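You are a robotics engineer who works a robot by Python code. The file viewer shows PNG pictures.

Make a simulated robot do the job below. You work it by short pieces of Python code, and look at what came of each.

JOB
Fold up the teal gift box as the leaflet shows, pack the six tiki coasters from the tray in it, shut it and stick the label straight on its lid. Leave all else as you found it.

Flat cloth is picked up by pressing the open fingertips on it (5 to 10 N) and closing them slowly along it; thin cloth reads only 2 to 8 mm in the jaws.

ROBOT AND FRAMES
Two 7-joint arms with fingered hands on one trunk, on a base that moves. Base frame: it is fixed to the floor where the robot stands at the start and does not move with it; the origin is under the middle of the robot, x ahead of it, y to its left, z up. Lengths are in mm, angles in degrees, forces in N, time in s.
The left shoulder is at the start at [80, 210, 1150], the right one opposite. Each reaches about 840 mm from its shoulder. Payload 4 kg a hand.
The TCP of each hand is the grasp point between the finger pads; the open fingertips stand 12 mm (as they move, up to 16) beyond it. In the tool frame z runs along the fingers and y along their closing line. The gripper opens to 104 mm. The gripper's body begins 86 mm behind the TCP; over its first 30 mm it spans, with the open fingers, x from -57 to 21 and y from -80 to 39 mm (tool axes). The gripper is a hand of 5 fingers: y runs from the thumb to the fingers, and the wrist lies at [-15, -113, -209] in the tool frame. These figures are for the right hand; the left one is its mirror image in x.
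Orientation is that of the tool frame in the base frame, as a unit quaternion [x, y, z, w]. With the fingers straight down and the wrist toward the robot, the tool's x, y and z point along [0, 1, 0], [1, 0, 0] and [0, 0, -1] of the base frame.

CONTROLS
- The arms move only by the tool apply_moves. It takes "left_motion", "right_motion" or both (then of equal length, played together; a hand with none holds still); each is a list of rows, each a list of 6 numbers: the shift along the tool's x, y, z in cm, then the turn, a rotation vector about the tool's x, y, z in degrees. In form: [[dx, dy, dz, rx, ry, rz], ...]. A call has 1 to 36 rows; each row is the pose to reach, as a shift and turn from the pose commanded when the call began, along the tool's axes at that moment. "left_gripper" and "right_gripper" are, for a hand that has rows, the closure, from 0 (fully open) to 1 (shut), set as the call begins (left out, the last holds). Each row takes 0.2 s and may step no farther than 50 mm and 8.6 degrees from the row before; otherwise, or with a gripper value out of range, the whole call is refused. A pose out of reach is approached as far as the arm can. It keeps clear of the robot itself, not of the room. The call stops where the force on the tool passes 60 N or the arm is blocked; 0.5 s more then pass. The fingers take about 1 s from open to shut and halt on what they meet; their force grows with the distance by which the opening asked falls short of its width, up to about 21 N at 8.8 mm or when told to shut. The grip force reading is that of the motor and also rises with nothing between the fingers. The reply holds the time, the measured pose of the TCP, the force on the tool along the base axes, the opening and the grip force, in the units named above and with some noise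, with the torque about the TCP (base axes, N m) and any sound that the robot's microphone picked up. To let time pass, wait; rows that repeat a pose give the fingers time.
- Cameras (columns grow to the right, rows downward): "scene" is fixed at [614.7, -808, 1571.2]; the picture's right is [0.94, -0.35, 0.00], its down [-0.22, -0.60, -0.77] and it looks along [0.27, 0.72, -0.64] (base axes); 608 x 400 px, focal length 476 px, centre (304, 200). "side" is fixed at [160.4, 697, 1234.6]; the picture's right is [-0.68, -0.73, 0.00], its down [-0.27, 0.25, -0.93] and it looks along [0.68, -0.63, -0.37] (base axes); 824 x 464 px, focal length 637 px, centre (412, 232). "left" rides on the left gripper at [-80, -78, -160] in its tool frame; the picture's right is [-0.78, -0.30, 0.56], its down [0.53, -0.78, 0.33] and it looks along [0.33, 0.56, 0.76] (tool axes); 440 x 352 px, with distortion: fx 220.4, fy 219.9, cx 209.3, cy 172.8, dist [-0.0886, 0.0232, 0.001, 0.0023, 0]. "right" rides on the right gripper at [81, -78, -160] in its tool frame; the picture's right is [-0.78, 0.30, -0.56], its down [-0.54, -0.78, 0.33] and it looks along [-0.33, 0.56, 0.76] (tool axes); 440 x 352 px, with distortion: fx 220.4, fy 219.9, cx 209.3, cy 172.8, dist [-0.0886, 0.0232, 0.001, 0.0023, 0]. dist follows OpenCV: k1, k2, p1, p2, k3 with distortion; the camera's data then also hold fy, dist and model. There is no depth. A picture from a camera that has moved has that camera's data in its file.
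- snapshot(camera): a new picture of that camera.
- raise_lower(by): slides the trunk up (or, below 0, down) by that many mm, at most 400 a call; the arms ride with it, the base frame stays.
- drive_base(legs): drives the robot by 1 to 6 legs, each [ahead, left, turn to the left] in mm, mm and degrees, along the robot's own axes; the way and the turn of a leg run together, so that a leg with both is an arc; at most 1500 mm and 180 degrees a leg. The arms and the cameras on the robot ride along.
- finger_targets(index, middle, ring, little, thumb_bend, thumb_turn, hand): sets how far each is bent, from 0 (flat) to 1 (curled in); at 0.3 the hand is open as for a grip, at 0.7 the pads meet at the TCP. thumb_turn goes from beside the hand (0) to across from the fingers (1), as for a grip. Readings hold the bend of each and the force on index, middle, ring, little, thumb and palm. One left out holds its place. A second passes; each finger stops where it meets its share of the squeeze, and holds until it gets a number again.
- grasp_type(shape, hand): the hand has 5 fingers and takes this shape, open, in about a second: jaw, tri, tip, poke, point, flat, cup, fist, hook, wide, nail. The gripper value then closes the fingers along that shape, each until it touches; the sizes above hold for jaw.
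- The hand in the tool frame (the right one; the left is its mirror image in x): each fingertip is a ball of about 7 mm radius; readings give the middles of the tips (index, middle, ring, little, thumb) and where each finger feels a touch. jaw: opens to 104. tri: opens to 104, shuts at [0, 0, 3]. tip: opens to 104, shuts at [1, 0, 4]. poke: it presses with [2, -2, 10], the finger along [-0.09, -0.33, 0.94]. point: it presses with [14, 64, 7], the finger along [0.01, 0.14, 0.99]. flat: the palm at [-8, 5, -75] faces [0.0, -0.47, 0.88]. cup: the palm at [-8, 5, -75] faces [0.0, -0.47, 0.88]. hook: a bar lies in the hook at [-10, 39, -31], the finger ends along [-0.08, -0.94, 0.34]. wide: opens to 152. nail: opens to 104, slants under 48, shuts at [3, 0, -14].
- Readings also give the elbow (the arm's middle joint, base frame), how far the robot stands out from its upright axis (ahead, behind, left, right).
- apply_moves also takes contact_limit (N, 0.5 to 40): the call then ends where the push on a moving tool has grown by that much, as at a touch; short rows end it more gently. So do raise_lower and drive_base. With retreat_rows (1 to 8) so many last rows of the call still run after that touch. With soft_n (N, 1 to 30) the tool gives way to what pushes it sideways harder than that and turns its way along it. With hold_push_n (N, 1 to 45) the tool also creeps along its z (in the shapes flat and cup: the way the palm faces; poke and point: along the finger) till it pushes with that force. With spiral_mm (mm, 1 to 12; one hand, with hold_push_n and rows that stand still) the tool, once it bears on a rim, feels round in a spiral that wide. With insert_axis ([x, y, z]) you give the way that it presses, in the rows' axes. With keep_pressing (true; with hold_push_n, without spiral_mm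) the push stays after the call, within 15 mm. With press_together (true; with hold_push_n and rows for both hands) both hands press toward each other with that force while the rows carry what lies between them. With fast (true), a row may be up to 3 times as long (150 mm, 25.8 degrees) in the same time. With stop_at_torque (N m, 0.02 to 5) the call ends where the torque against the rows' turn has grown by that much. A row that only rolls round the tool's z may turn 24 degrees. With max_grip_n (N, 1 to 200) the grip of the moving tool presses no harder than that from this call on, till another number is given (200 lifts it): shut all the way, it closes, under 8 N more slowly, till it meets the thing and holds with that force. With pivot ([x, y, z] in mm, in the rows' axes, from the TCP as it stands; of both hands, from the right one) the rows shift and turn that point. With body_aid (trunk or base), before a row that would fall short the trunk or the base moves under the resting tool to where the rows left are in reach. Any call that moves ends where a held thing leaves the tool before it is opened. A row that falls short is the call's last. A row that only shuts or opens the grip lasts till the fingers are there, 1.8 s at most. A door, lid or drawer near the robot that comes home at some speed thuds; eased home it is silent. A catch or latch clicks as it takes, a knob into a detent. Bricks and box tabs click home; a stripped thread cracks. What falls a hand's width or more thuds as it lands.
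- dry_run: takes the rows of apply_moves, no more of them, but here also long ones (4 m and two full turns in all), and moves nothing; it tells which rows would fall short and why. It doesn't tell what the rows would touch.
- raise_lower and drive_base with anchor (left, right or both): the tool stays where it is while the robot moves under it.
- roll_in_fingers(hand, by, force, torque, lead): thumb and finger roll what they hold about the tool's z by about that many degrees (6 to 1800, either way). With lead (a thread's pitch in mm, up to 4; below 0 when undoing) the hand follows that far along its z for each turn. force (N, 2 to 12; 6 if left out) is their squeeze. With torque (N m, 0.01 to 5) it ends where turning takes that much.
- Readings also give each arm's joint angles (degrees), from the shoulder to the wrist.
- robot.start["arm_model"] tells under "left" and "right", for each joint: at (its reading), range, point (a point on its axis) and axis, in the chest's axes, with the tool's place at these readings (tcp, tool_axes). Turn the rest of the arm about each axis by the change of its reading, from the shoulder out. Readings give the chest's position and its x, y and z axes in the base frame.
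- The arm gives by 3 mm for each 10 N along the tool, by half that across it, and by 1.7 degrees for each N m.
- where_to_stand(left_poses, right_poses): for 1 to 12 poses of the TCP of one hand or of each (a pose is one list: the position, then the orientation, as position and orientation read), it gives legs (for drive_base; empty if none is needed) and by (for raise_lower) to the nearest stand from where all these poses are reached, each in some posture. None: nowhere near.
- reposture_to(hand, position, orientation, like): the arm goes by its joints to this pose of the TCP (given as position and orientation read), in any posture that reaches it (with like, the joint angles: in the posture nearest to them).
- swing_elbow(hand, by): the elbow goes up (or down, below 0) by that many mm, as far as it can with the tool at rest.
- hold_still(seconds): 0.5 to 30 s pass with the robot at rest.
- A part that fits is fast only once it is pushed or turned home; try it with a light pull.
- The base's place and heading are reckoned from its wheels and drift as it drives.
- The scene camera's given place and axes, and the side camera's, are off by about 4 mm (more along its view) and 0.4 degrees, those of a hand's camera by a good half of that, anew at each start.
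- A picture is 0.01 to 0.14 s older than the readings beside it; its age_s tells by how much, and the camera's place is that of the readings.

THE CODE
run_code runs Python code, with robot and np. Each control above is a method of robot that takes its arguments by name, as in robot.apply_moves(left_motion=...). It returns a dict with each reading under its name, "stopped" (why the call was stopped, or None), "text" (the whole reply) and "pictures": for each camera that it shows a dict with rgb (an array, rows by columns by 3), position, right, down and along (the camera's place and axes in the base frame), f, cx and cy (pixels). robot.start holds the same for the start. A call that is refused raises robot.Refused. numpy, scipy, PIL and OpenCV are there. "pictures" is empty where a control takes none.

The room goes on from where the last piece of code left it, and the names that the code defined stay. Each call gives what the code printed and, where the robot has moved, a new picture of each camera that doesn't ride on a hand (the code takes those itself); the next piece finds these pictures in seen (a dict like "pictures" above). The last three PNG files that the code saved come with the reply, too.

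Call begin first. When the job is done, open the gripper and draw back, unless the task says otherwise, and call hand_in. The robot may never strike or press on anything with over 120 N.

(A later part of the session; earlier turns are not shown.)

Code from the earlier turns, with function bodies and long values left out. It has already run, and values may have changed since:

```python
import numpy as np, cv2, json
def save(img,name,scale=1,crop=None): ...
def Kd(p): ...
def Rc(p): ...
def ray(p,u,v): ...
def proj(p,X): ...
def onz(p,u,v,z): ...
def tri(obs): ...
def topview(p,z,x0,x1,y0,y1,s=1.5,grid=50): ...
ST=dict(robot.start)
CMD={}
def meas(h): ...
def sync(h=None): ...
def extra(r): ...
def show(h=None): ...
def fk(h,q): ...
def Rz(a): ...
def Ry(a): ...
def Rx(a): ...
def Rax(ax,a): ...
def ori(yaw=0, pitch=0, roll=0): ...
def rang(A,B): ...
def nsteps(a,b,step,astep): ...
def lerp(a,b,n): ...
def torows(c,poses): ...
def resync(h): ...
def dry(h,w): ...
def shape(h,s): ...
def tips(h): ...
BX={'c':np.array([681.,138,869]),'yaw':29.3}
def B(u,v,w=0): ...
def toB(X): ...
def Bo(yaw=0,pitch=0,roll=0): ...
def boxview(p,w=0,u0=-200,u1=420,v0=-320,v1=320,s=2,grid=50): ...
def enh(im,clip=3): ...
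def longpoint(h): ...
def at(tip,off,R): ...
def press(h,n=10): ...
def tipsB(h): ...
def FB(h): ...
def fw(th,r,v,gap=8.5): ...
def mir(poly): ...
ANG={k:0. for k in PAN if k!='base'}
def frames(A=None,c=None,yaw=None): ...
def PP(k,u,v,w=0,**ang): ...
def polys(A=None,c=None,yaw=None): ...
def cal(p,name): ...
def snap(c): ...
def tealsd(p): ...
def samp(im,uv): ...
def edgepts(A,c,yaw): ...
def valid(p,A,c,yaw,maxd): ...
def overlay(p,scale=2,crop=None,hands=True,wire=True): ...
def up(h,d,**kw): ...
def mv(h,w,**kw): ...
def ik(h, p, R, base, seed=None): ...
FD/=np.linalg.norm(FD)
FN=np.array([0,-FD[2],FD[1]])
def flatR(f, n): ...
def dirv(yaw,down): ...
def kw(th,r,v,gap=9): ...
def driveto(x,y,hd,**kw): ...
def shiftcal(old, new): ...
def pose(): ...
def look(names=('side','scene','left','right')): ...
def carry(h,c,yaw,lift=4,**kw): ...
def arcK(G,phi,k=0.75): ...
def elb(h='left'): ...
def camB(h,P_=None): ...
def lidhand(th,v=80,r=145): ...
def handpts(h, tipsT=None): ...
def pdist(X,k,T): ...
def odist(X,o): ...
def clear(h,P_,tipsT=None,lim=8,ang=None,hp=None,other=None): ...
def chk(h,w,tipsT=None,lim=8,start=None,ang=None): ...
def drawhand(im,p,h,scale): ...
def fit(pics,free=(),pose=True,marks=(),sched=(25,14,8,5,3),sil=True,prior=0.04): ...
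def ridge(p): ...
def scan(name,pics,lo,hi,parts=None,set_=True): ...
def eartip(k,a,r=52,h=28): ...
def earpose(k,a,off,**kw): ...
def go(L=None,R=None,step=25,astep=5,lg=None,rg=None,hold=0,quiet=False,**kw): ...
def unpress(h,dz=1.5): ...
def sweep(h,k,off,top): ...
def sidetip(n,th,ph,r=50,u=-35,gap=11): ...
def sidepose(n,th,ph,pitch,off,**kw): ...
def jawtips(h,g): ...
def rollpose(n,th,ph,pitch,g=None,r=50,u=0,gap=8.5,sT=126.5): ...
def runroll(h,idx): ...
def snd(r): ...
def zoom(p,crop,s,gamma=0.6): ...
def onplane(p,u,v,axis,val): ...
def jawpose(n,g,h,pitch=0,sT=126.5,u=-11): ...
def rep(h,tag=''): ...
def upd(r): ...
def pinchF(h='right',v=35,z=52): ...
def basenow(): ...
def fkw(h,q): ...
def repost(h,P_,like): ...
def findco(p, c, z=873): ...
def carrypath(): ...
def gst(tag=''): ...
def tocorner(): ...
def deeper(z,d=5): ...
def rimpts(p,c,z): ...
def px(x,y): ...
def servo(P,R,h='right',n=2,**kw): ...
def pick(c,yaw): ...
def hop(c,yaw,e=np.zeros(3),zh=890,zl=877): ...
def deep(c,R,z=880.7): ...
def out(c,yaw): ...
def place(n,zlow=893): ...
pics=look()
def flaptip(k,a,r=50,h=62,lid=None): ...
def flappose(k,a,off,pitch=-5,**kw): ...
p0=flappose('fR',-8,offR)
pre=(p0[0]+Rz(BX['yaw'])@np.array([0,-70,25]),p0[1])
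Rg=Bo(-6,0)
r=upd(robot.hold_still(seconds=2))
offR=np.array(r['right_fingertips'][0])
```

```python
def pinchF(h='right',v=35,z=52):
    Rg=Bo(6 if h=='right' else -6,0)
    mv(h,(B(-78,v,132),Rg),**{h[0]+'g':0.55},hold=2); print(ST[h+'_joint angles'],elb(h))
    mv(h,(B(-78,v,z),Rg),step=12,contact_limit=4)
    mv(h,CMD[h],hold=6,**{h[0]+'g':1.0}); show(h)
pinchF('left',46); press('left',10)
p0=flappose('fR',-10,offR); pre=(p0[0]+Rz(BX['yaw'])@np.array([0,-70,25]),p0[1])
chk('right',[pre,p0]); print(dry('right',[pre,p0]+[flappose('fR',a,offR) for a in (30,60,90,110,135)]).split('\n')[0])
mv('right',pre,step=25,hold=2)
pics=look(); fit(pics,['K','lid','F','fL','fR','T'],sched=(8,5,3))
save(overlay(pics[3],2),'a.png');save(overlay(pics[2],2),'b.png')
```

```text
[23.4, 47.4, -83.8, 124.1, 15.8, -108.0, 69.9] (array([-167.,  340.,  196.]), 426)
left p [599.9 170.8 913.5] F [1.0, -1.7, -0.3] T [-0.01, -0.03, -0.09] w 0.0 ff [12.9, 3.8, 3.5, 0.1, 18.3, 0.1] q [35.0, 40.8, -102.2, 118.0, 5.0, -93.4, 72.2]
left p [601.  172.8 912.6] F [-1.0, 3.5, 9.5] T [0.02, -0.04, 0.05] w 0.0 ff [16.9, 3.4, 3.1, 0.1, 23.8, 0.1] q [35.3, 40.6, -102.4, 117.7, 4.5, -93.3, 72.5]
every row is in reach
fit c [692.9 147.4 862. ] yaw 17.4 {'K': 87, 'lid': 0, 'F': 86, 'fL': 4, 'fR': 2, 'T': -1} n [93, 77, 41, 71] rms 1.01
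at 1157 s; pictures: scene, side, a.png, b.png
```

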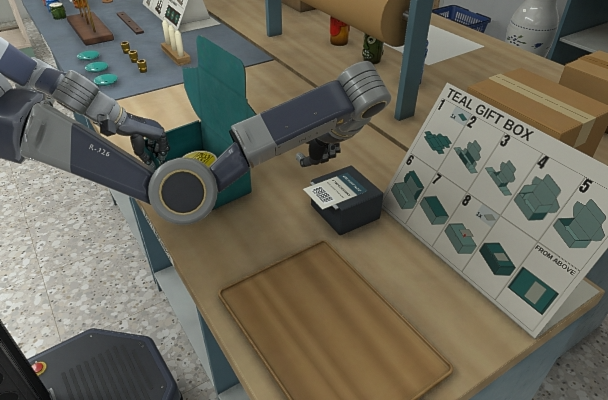

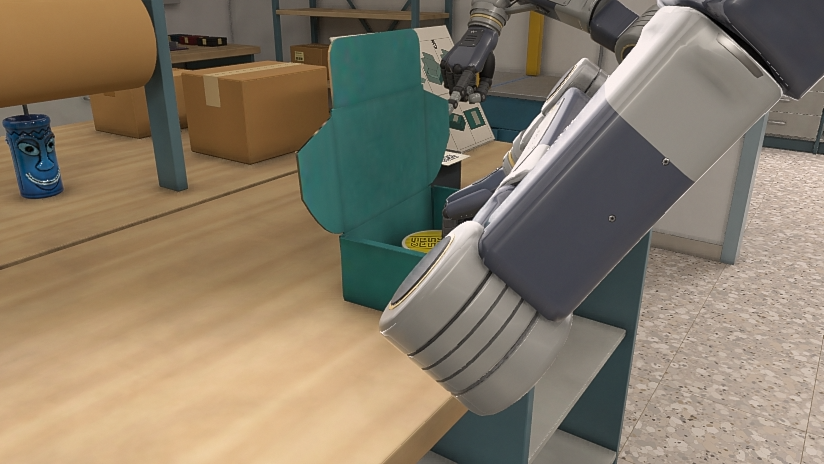

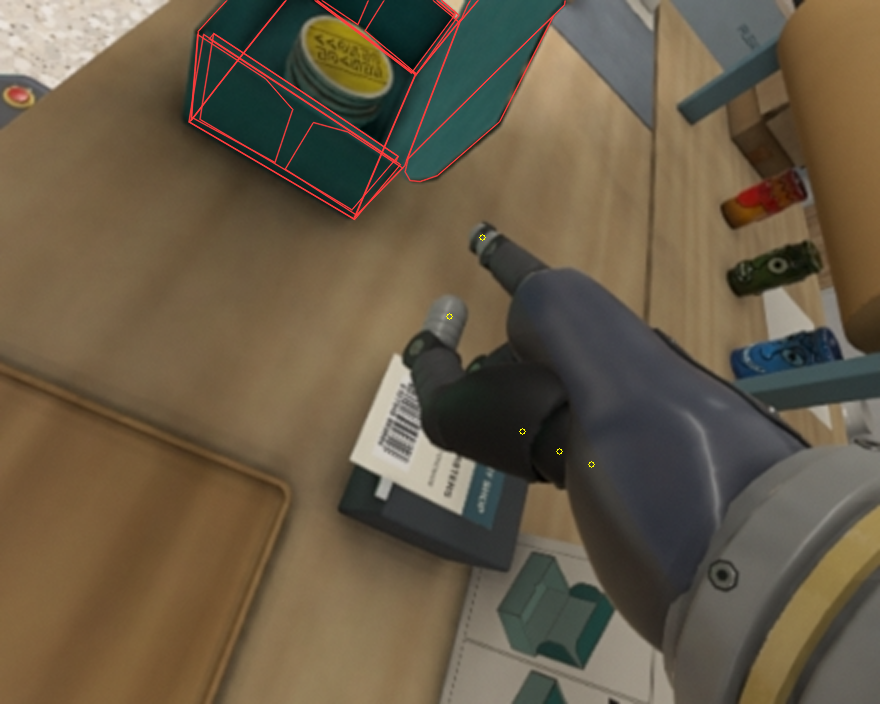

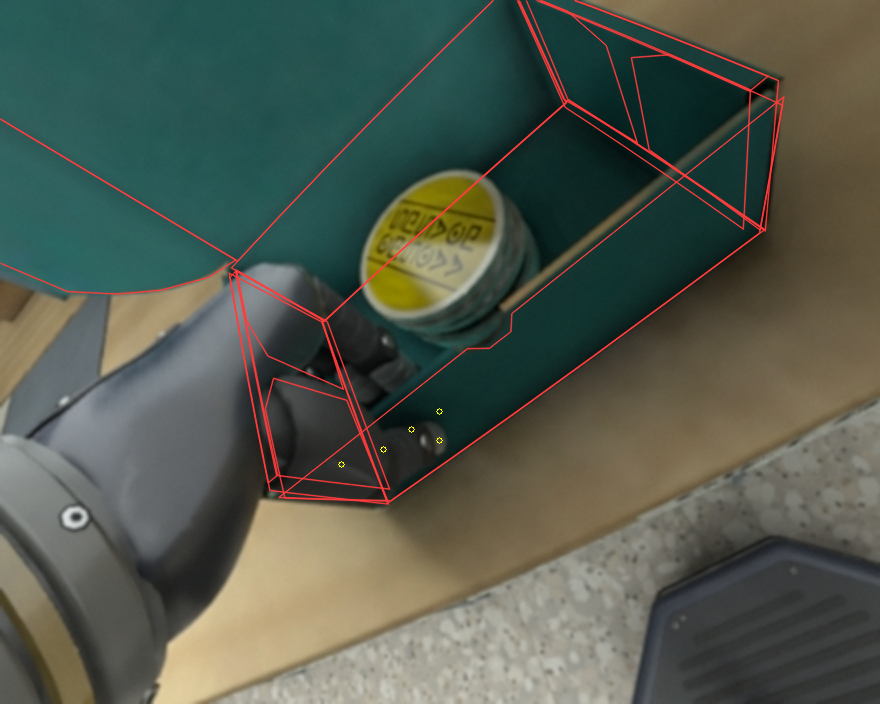

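```python
h='right';k='fR';off=offR
mv(h,flappose(k,-10,off),step=10,hold=1)
for aa in ((0,15,30),(45,60)):
    r=mv(h,[flappose(k,a,off) for a in aa],step=6,astep=3,hold=3)
    print(aa[-1],tipsB(h)[0],FB(h),r[h+'_finger forces'],FB('left'))
pics=look(); A0=dict(ANG); ANG['fR']=45; fit(pics,['K','lid','fR'],sched=(25,14,8,5,3))
save(overlay(pics[3],2),'a.png');save(overlay(pics[0],3,crop=(250,0,560,330)),'b.png')
```

```text
30 [  69.3 -156.6  147.7] [ 0.9 -1.1  0.2] [1.7, 0.0, 0.0, 0.1, 0.1, 0.1] [-0.3 -0.5  9.9]
60 [  49.5 -153.1  143.6] [ 1.9 -0.6  0.9] [1.1, 0.0, 0.0, 0.0, 0.0, 0.0] [ 0.1 -0.9  9.4]
fit c [695.4 148.7 862. ] yaw 17.4 {'K': 94, 'lid': 9, 'fR': 25} n [109, 54, 40, 57] rms 0.91
at 1166 s; pictures: scene, side, a.png, b.png
```

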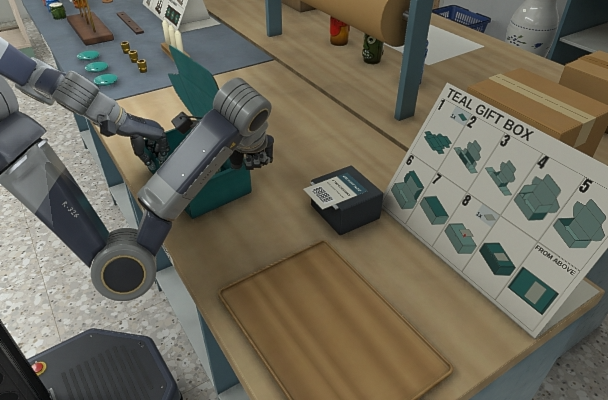

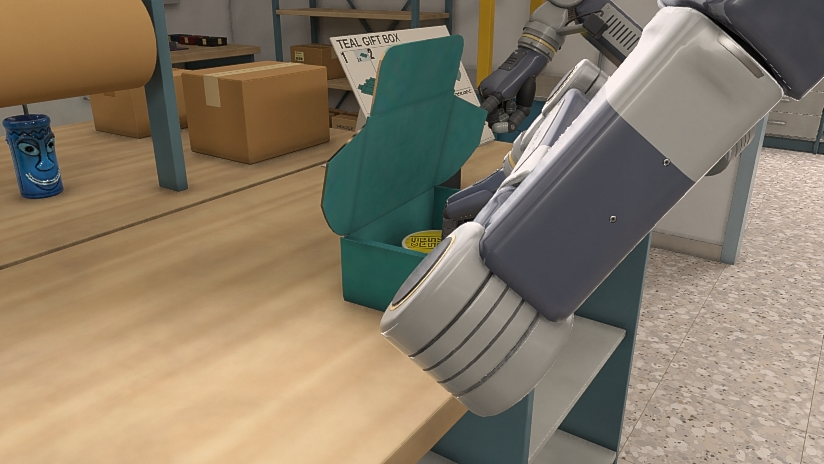

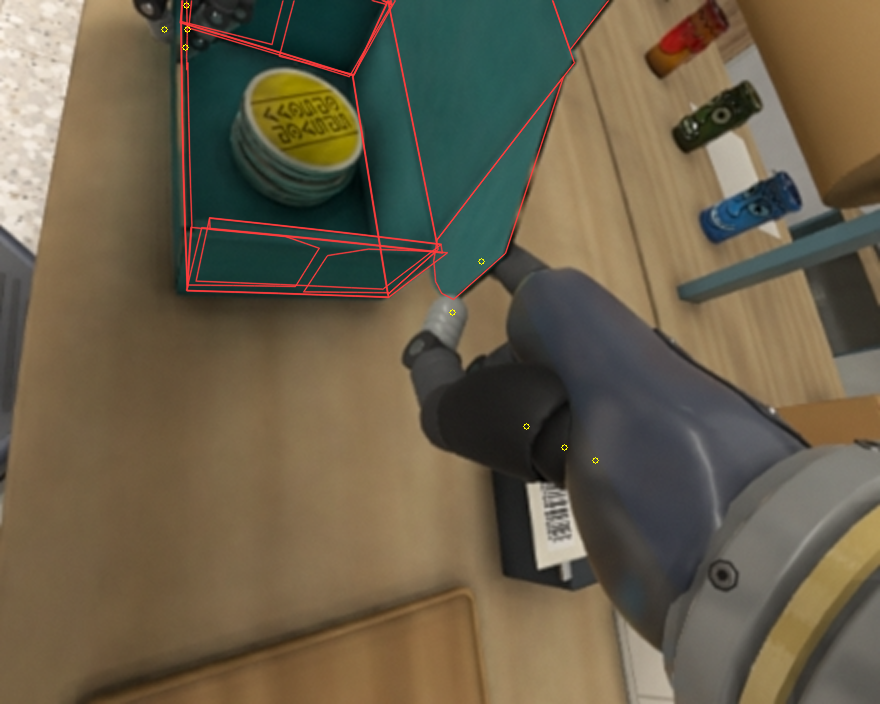

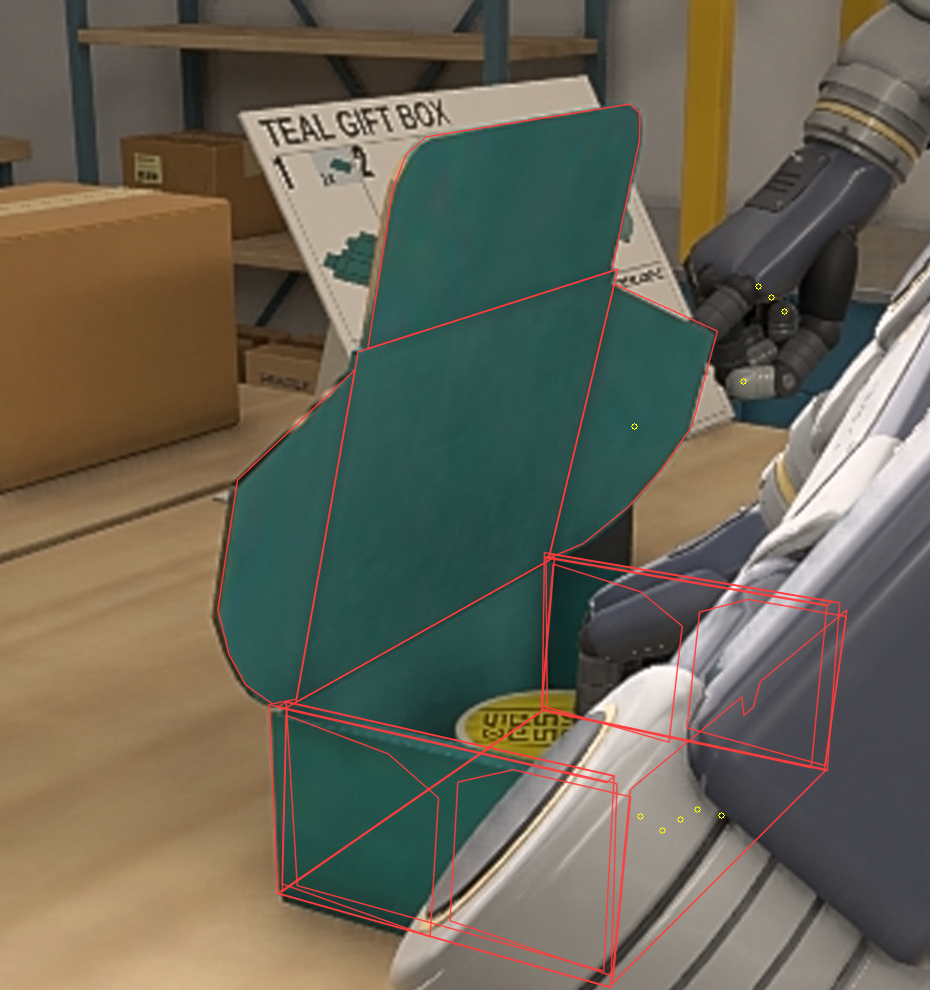

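```python
BX['c']=np.array([693.,147.8,862]); ANG.update(K=90,lid=13)
print(toB(meas('right')[0]),toB(CMD['right'][0]),ST['right_fingertips'][0])
def fp(k,a,off,lid,yaw,pitch=-5,**kw):
    sv=1 if k[1]=='L' else -1
    return at(flaptip(k,a,lid=lid,**kw),off,Bo(-sv*yaw,pitch))
for aa in (((45,14,60),(60,14,58)),((75,12,52),(90,8,45))):
    w=[fp(k,a,off,l,y) for a,l,y in aa]; print([toB(flaptip(k,a,lid=l)) for a,l,y in aa])
    r=mv(h,w,step=6,astep=3,hold=3)
    print(aa[-1],tipsB(h)[0],FB(h),r[h+'_finger forces'],FB('left'))
pics=look(); ANG['fR']=75; fit(pics,['lid','fR'],pose=False,sched=(25,14,8,5,3))
save(overlay(pics[3],2),'a.png');save(overlay(pics[0],3,crop=(250,0,560,330)),'b.png');save(overlay(pics[2],2),'c.png')
```

```text
[   0.4 -231.2  132.2] [   0.7 -232.2  131. ] [4.9, 90.5, -19.2]
[array([  35.4, -151.8,  136.7]), array([  25.5, -143.7,  134.2])]
(60, 14, 58) [  27.1 -145.   137.9] [ 4.  -2.5  0.9] [4.5, 0.0, 0.1, 0.0, 0.1, 0.1] [-2.4  0.8 10.4]
[array([  19.6, -133.2,  134.3]), array([  18.4, -121. ,  137.4])]
(90, 8, 45) [  13.  -126.5  133.5] [ 0.4 -1.9  0. ] [1.4, 0.0, 0.0, 0.0, 0.1, 0.0] [-1.7  0.6 10. ]
fit c [693.  147.8 862. ] yaw 17.4 {'lid': 8, 'fR': 80} n [106, 78, 46, 68] rms 1.04
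at 1171 s; pictures: scene, side, a.png, b.png, c.png
```

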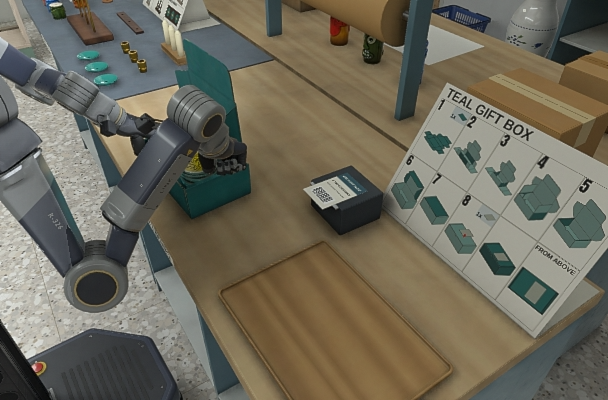

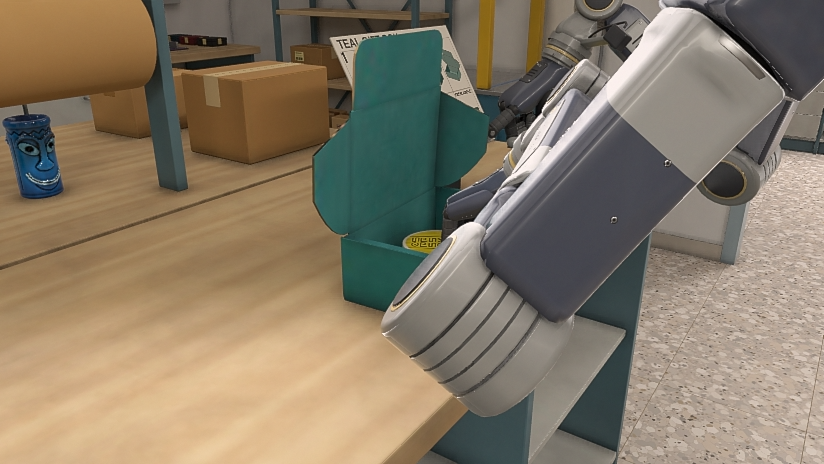

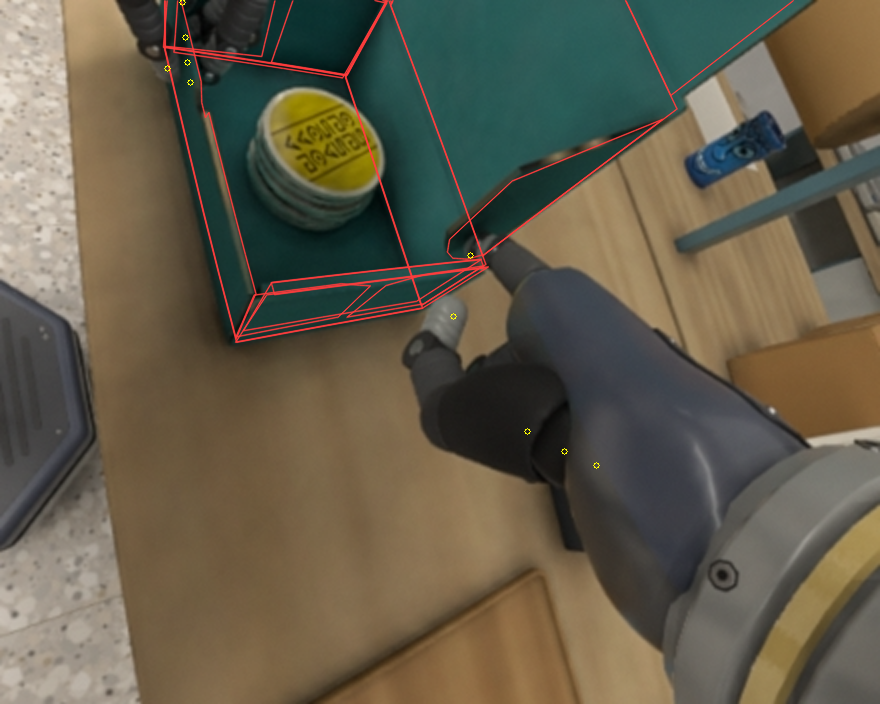

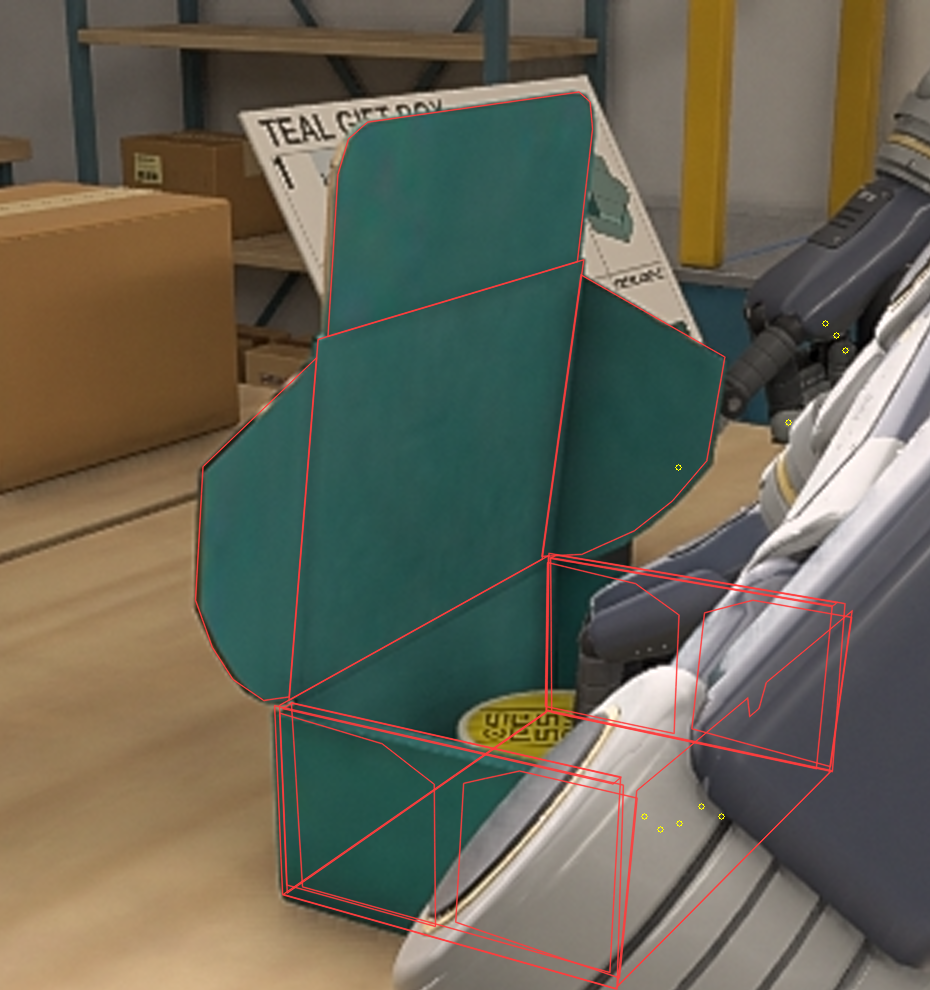

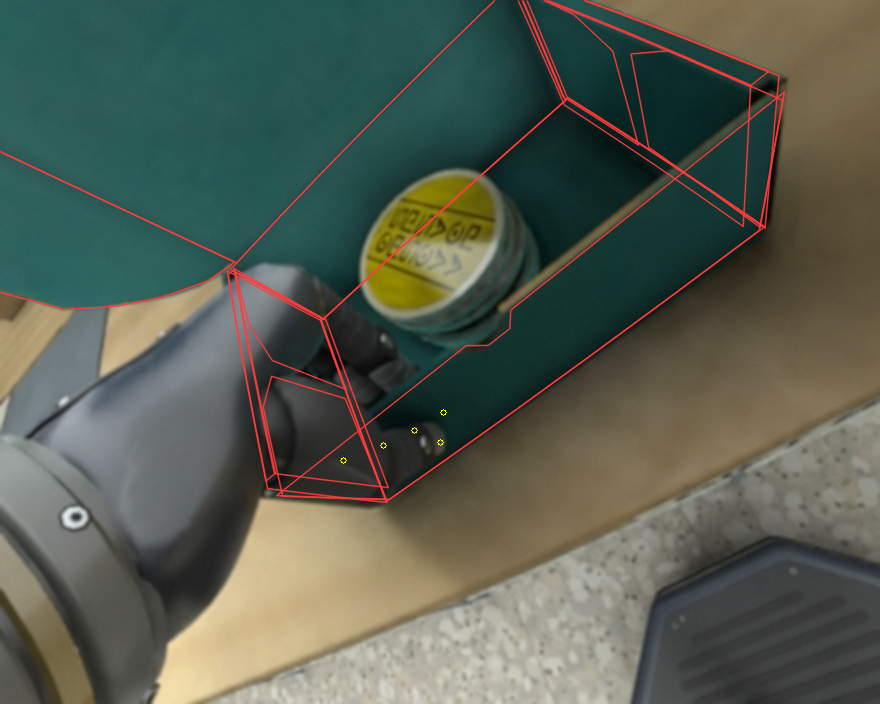

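```python
off=np.array(ST['right_fingertips'][0]); print(off,ST['right_bend'])
for aa in (((100,6,42),(110,4,40)),((120,2,38),(130,0,36))):
    w=[fp(k,a,off,l,y,h=70) for a,l,y in aa]; print([toB(flaptip(k,a,lid=l,h=70)) for a,l,y in aa])
    r=mv(h,w,step=6,astep=3,hold=3)
    print(aa[-1],tipsB(h)[0],FB(h),r[h+'_finger forces'],FB('left'),ST['right_bend'][0])
pics=look(); ANG['fR']=120; fit(pics,['lid','fR'],pose=False,sched=(25,14,8,5,3)); scan('fR',pics,90,150,set_=False)
save(overlay(pics[3],2),'a.png');save(overlay(pics[0],3,crop=(250,0,560,330)),'b.png');save(overlay(pics[2],2),'c.png')
```

```text
[ 13.5  90.1 -19.5] [0.05, 1.0, 1.0, 1.0, 1.0, 0.85]
[array([  17.8, -112.9,  147.2]), array([  19.8, -104.5,  149.2])]
(110, 4, 40) [ 28.2 -98.3 157.6] [-0.2 -2.2 -0.7] [1.6, 0.0, 0.0, 0.1, 0.1, 0.1] [-1.5  0.1  9.9] 0.0
[array([ 23.2, -96.2, 151.2]), array([ 27.9, -88.1, 153. ])]
(130, 0, 36) [ 38.3 -82.3 165.1] [-0.5 -1.3 -0.1] [1.5, 0.1, 0.1, 0.0, 0.0, 0.0] [-1.8  0.2  9.6] 0.0
fit c [693.  147.8 862. ] yaw 17.4 {'lid': -9, 'fR': 130} n [85, 80, 38, 89] rms 1.29
fR best 127.0 [('side', 127, 1.2), ('scene', 126, 0.4), ('left', 150, 0.1), ('right', 128, 1.3)]
at 1175 s; pictures: scene, side, a.png, b.png, c.png
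```

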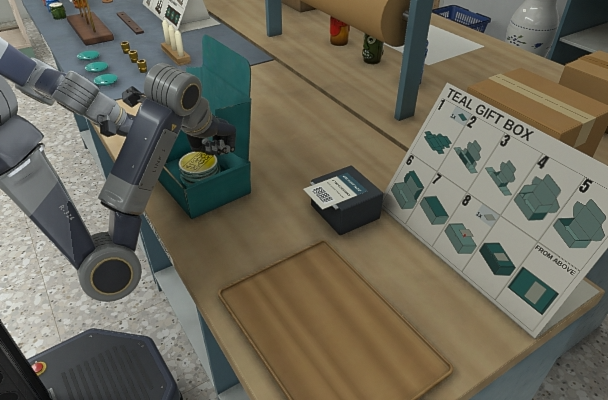

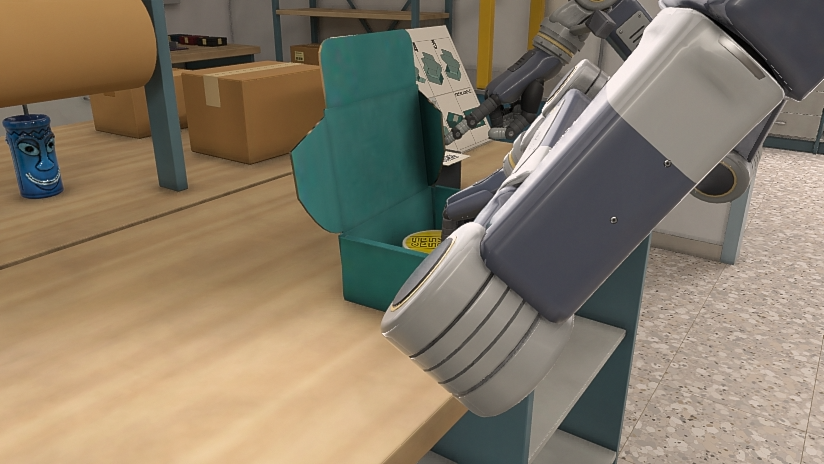

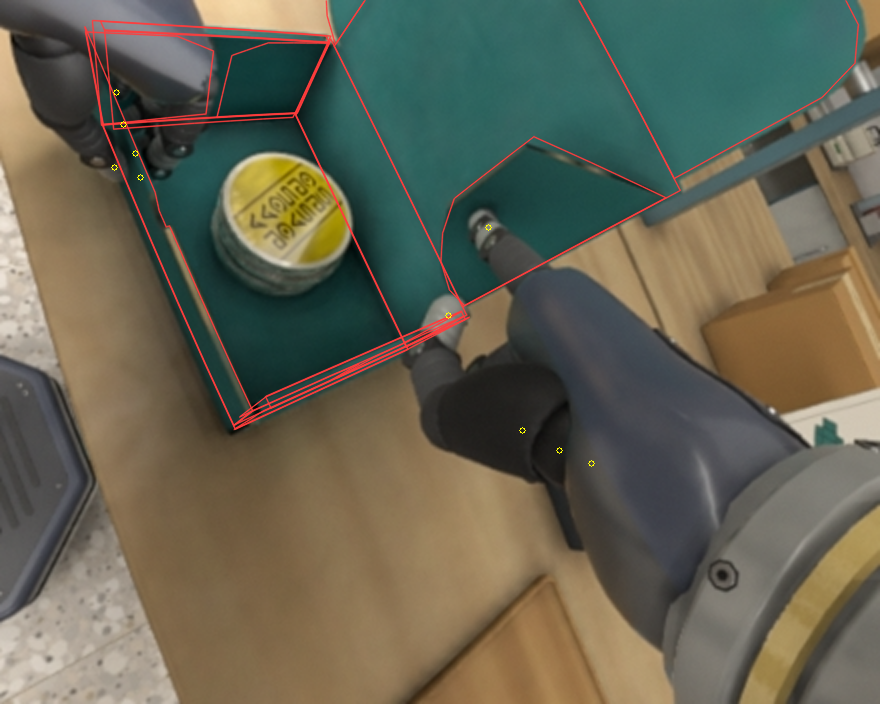

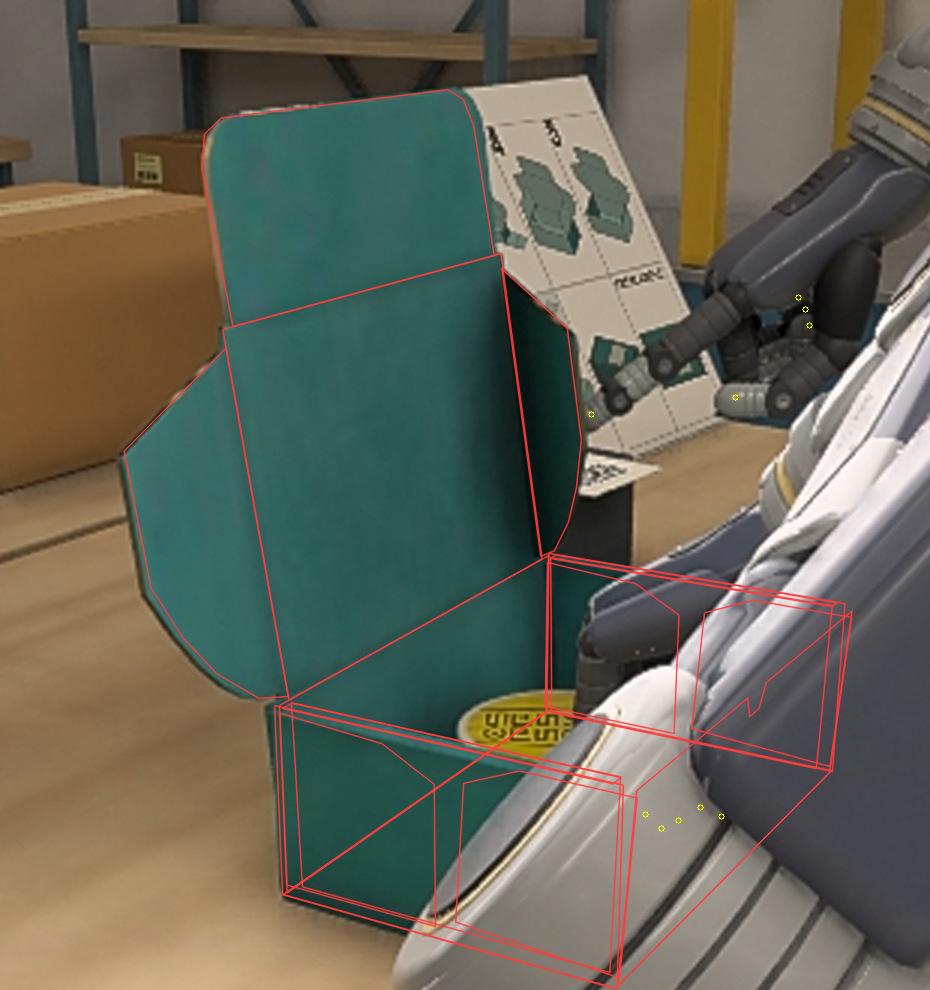

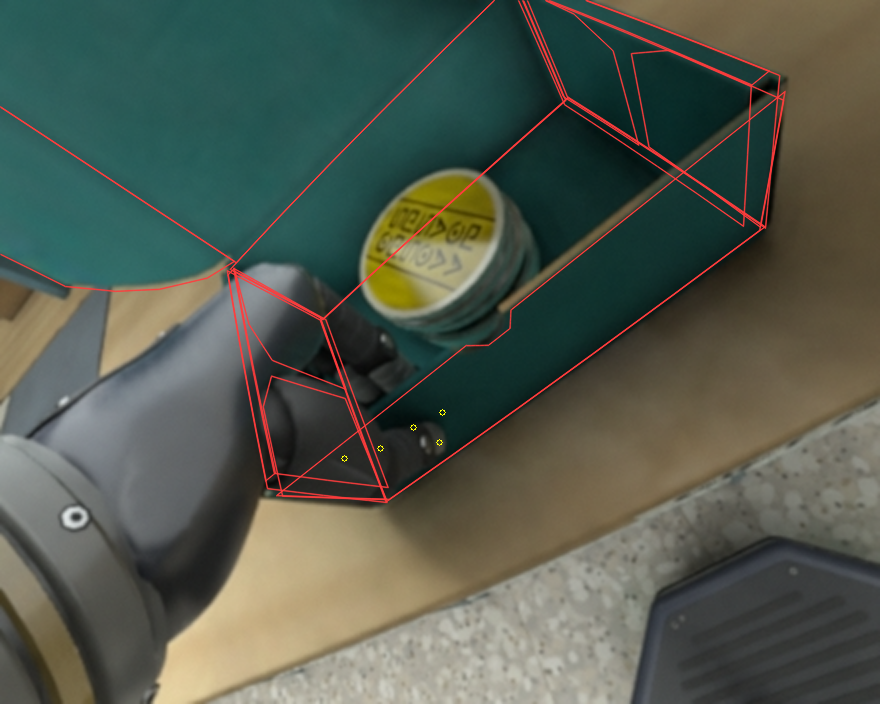

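```python
Pmax=(CMD[h][0].copy(),CMD[h][1].copy())
def shB(P_,d): return (P_[0]+Rz(BX['yaw'])@np.array(d,float),P_[1])
mv(h,[shB(Pmax,(-12,-25,0)),shB(Pmax,(-20,-60,0))],step=6,hold=3)
pics=look(); ANG.update(fR=92,lid=-2); fit(pics,['K','lid','fR'],sched=(14,8,5,3)); scan('fR',pics,70,120,set_=False)
save(overlay(pics[3],2),'a.png');save(zoom(pics[3],(140,0,360,200),4),'b.png');save(overlay(pics[1],4,crop=(120,20,300,230)),'c.png')
```

```text
fit c [693.8 147.8 862. ] yaw 17.1 {'K': 86, 'lid': 0, 'fR': 90} n [100, 81, 43, 89] rms 0.86
fR best 91.0 [('side', 83, 1.3), ('scene', 94, 0.4), ('left', 70, 0.0), ('right', 91, 2.4)]
at 1178 s; pictures: scene, side, a.png, b.png, c.png
```

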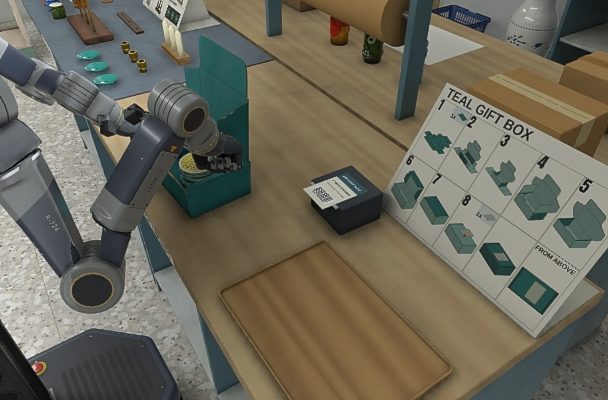

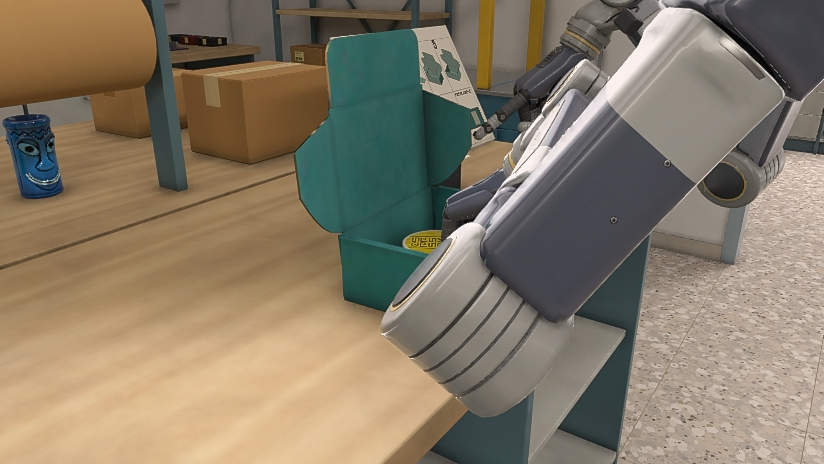

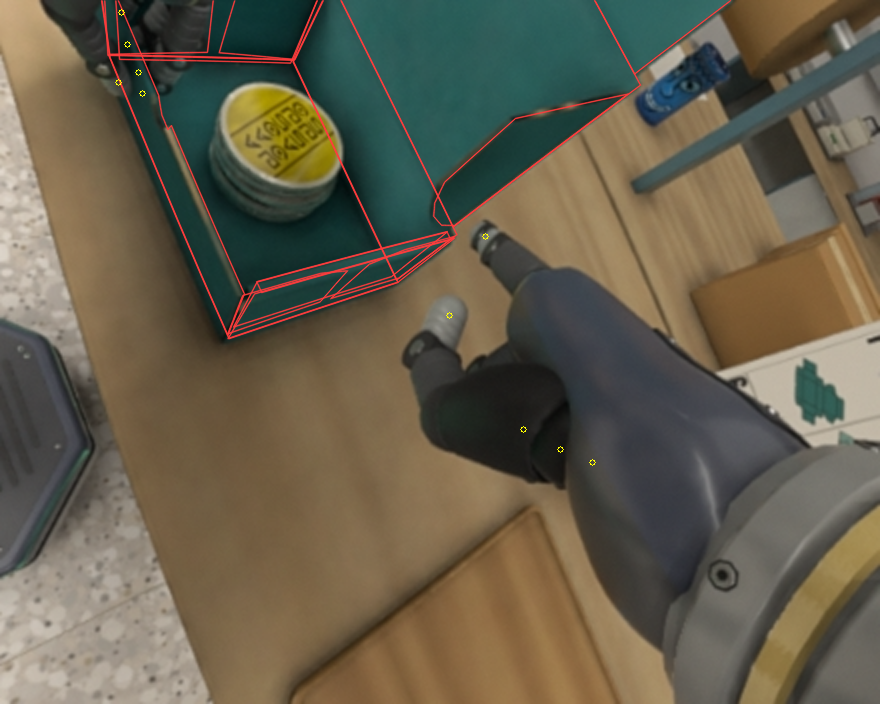

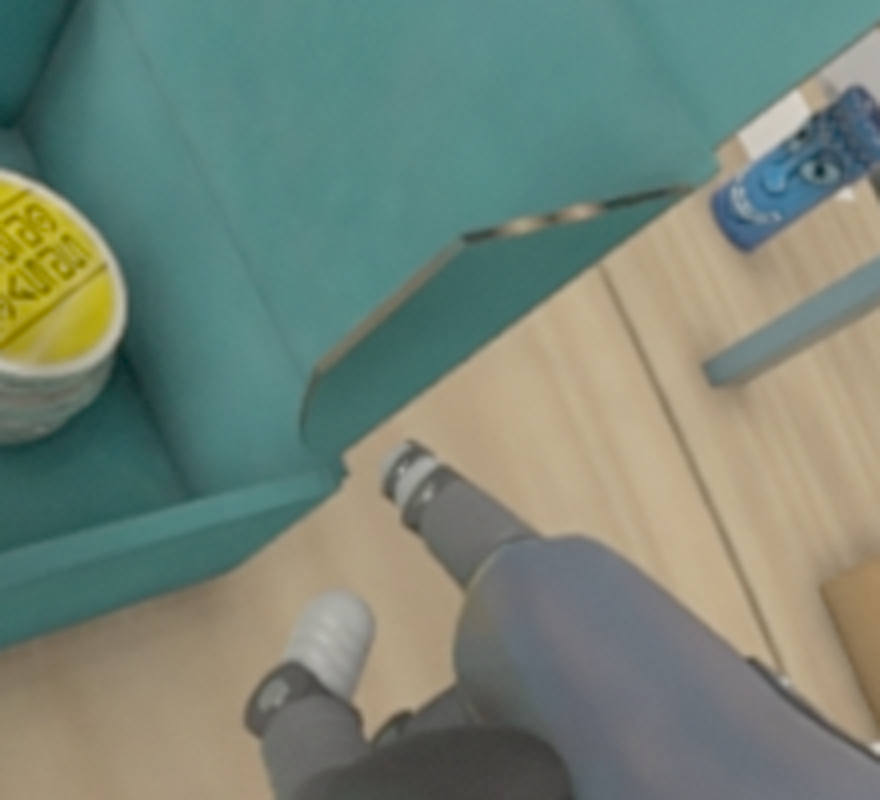

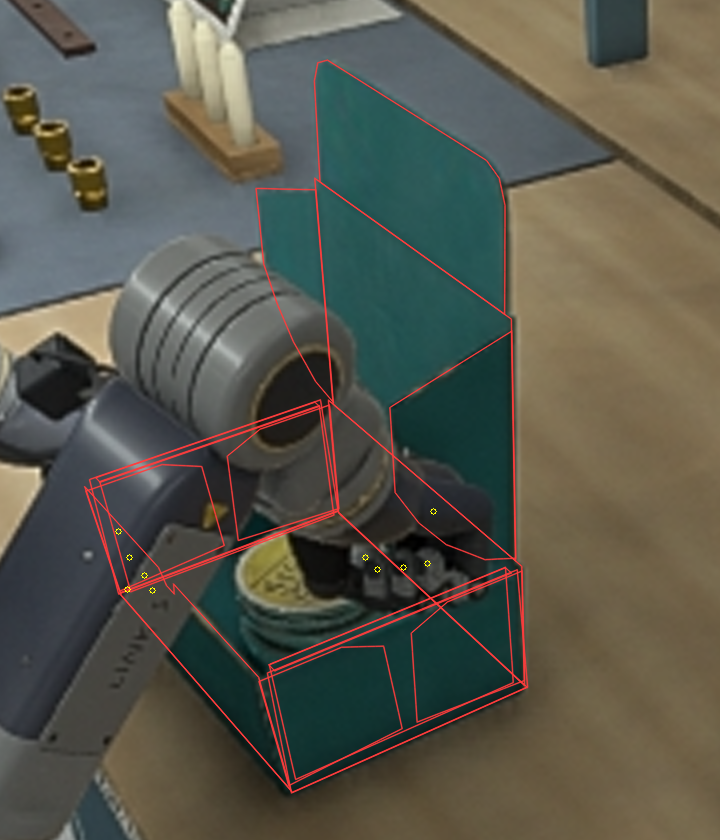

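```python
mv(h,[shB(Pmax,(-12,-25,0)),Pmax,shB(Pmax,(2.5,3,0))],step=6,hold=3); print(tipsB(h)[0],FB(h))
mv(h,[shB(Pmax,(-12,-25,0)),shB(Pmax,(-20,-60,0))],step=6,hold=3)
pics=look(); scan('fR',[pics[3]],70,120)
mv(h,shB(Pmax,(-50,-130,30)),step=20)
unpress('left'); mv('left',CMD['left'],lg=0.55,hold=4); up('left',85,step=15)
w=[(B(-60,220,190),Bo(-35,0))]; chk('left',w); mv('left',w,step=25); print(elb(),ST['left_joint angles'])
shape('right','jaw')
upd(robot.finger_targets(index=0,middle=1,ring=1,little=1,thumb_bend=1,thumb_turn=0.8,hand='left')); upd(robot.hold_still(seconds=1))
upd(robot.finger_targets(index=0,hand='left')); r=upd(robot.hold_still(seconds=3)); offL=np.array(r['left_fingertips'][0]); print(r['left_bend'],offL)
pics=look(); fit(pics,['K','lid','F','fL','fR','T'],sched=(8,5,3))
save(overlay(pics[3],2),'a.png');save(overlay(pics[2],2),'b.png')
```

```text
[ 40.3 -78.9 165.8] [-0.8 -1.4 -0.1]
fR best 98.0 [('right', 98, 2.1)]
(array([-309.,  476.,  225.]), 259) [73.6, 55.2, -70.3, 127.2, 65.1, -87.7, 6.1]
[0.0, 1.0, 1.0, 1.0, 1.0, 0.85] [-12.3  95.1 -24.3]
fit c [691.  148.4 862. ] yaw 16.9 {'K': 84, 'lid': 1, 'F': 89, 'fL': 5, 'fR': 105, 'T': -1} n [101, 62, 195, 126] rms 1.03
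at 1202 s; pictures: scene, side, a.png, b.png
```

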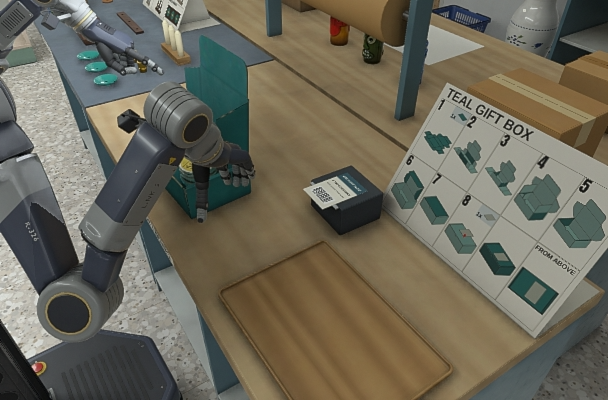

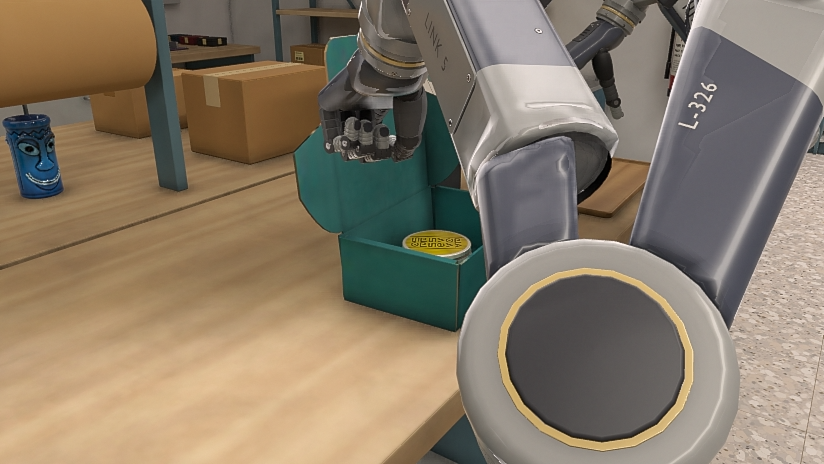

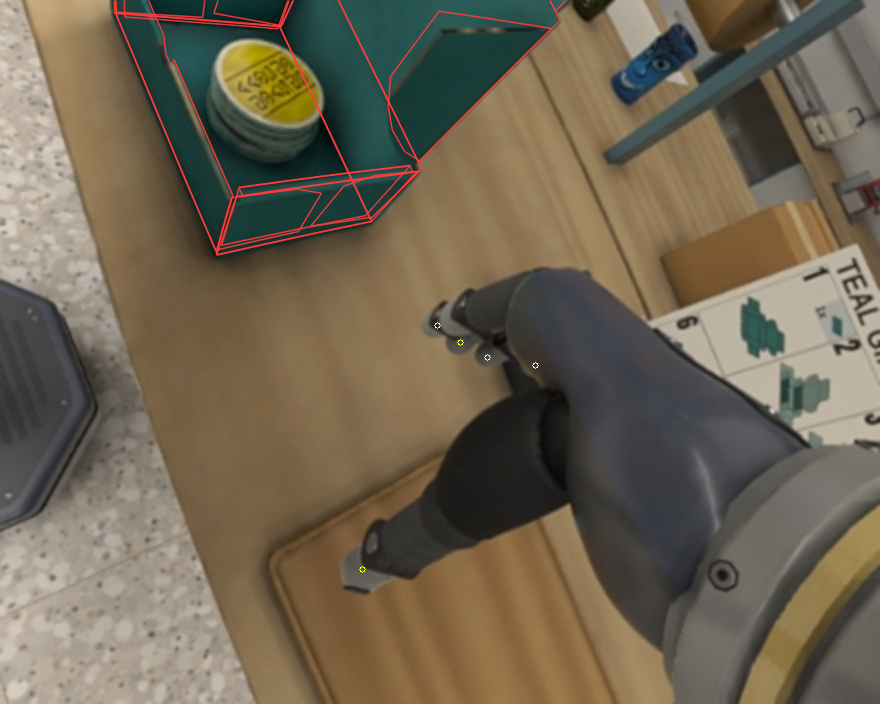

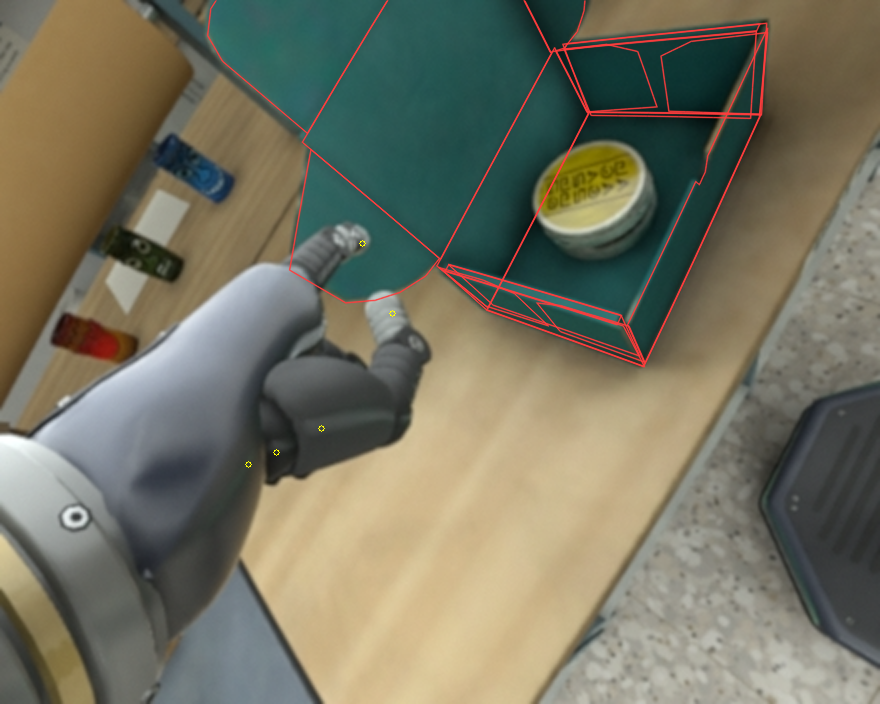

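```python
scan('fR',[pics[3]],80,115)
chk('right',[(B(-90,-130,150),Bo(15,0)),(B(-78,-46,132),Bo(6,0)),(B(-78,-46,52),Bo(6,0))],tipsT=jawtips('right',0.55))
mv('right',(B(-100,-130,150),Bo(15,0)),rg=0.55,step=20)
pinchF('right',-46); press('right',10)
h='left';k='fL';off=offL
p0=flappose(k,-10,off); pre=shB(p0,(0,70,25)); pre0=shB(flappose(k,40,off),(0,110,25))
chk(h,[pre0,pre,p0]); print(dry(h,[pre0,pre,p0]+[flappose(k,a,off) for a in (30,60,90,110,135)]).split('\n')[0])
```

```text
fR best 97.0 [('right', 97, 1.5)]
[33.5, 30.1, -75.9, 128.8, 6.3, -105.9, 44.3] (array([-267., -283.,  143.]), 997)
right p [629.4  82.  914.5] F [-0.5, -2.1, -0.1] T [-0.01, -0.02, 0.03] w 0.0 ff [14.3, 1.9, 4.0, 0.1, 21.3, 0.1] q [60.5, 22.9, -106.1, 121.9, -3.1, -87.2, 44.4]
right p [629.4  82.6 913.7] F [-2.3, -0.5, 10.0] T [0.0, 0.03, 0.06] w 0.0 ff [15.6, 2.0, 5.0, 0.1, 23.9, 0.1] q [60.9, 23.1, -106.6, 121.7, -3.2, -86.7, 44.5]
every row is in reach
at 1214 s; pictures: scene, side
```

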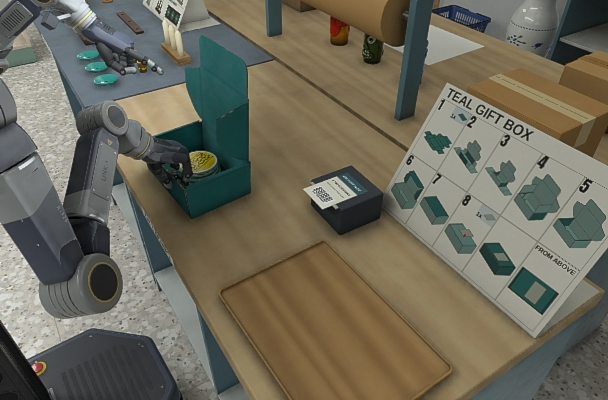

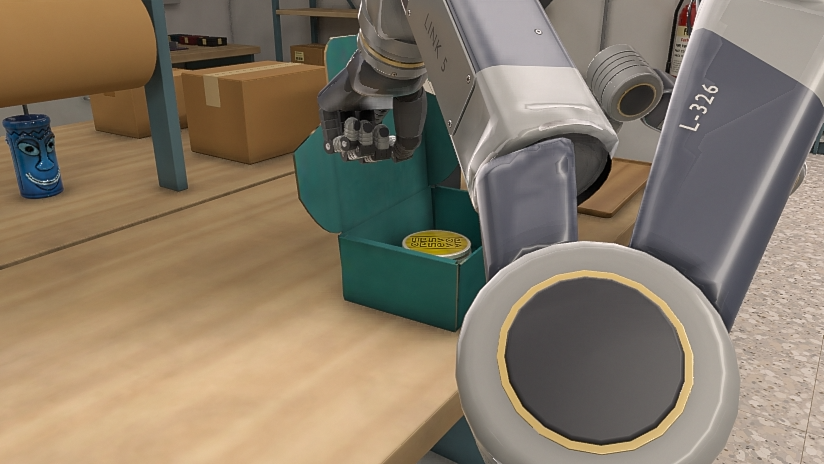

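```python
pre0=shB(flappose(k,40,off),(0,70,25)); pre=shB(p0,(0,50,20)); chk(h,[pre0,pre,p0])
for P_ in lerp(CMD[h],pre0,2)+lerp(pre0,pre,2):
    mv(h,P_,step=20); print(elb(),ST['left_joint angles'])
    if elb()[1]<170: break
pics=look(); fit(pics,['K','lid','fL'],sched=(8,5,3))
save(overlay(pics[3],2),'a.png');save(overlay(pics[2],2),'b.png')
```

```text
(array([-300.,  481.,  241.]), 245) [72.0, 58.9, -68.2, 107.9, 77.2, -85.6, -22.1]
(array([-261.,  485.,  262.]), 242) [64.2, 64.1, -65.7, 85.8, 85.4, -89.2, -48.0]
(array([-219.,  472.,  281.]), 263) [55.7, 68.1, -65.2, 73.6, 88.9, -89.8, -58.6]
(array([-178.,  447.,  299.]), 300) [46.0, 71.8, -63.9, 58.5, 91.1, -92.3, -71.8]
fit c [689.3 145.8 862. ] yaw 16.2 {'K': 83, 'lid': 3, 'fL': 5} n [104, 137, 112, 106] rms 1.15
at 1219 s; pictures: scene, side, a.png, b.png
```

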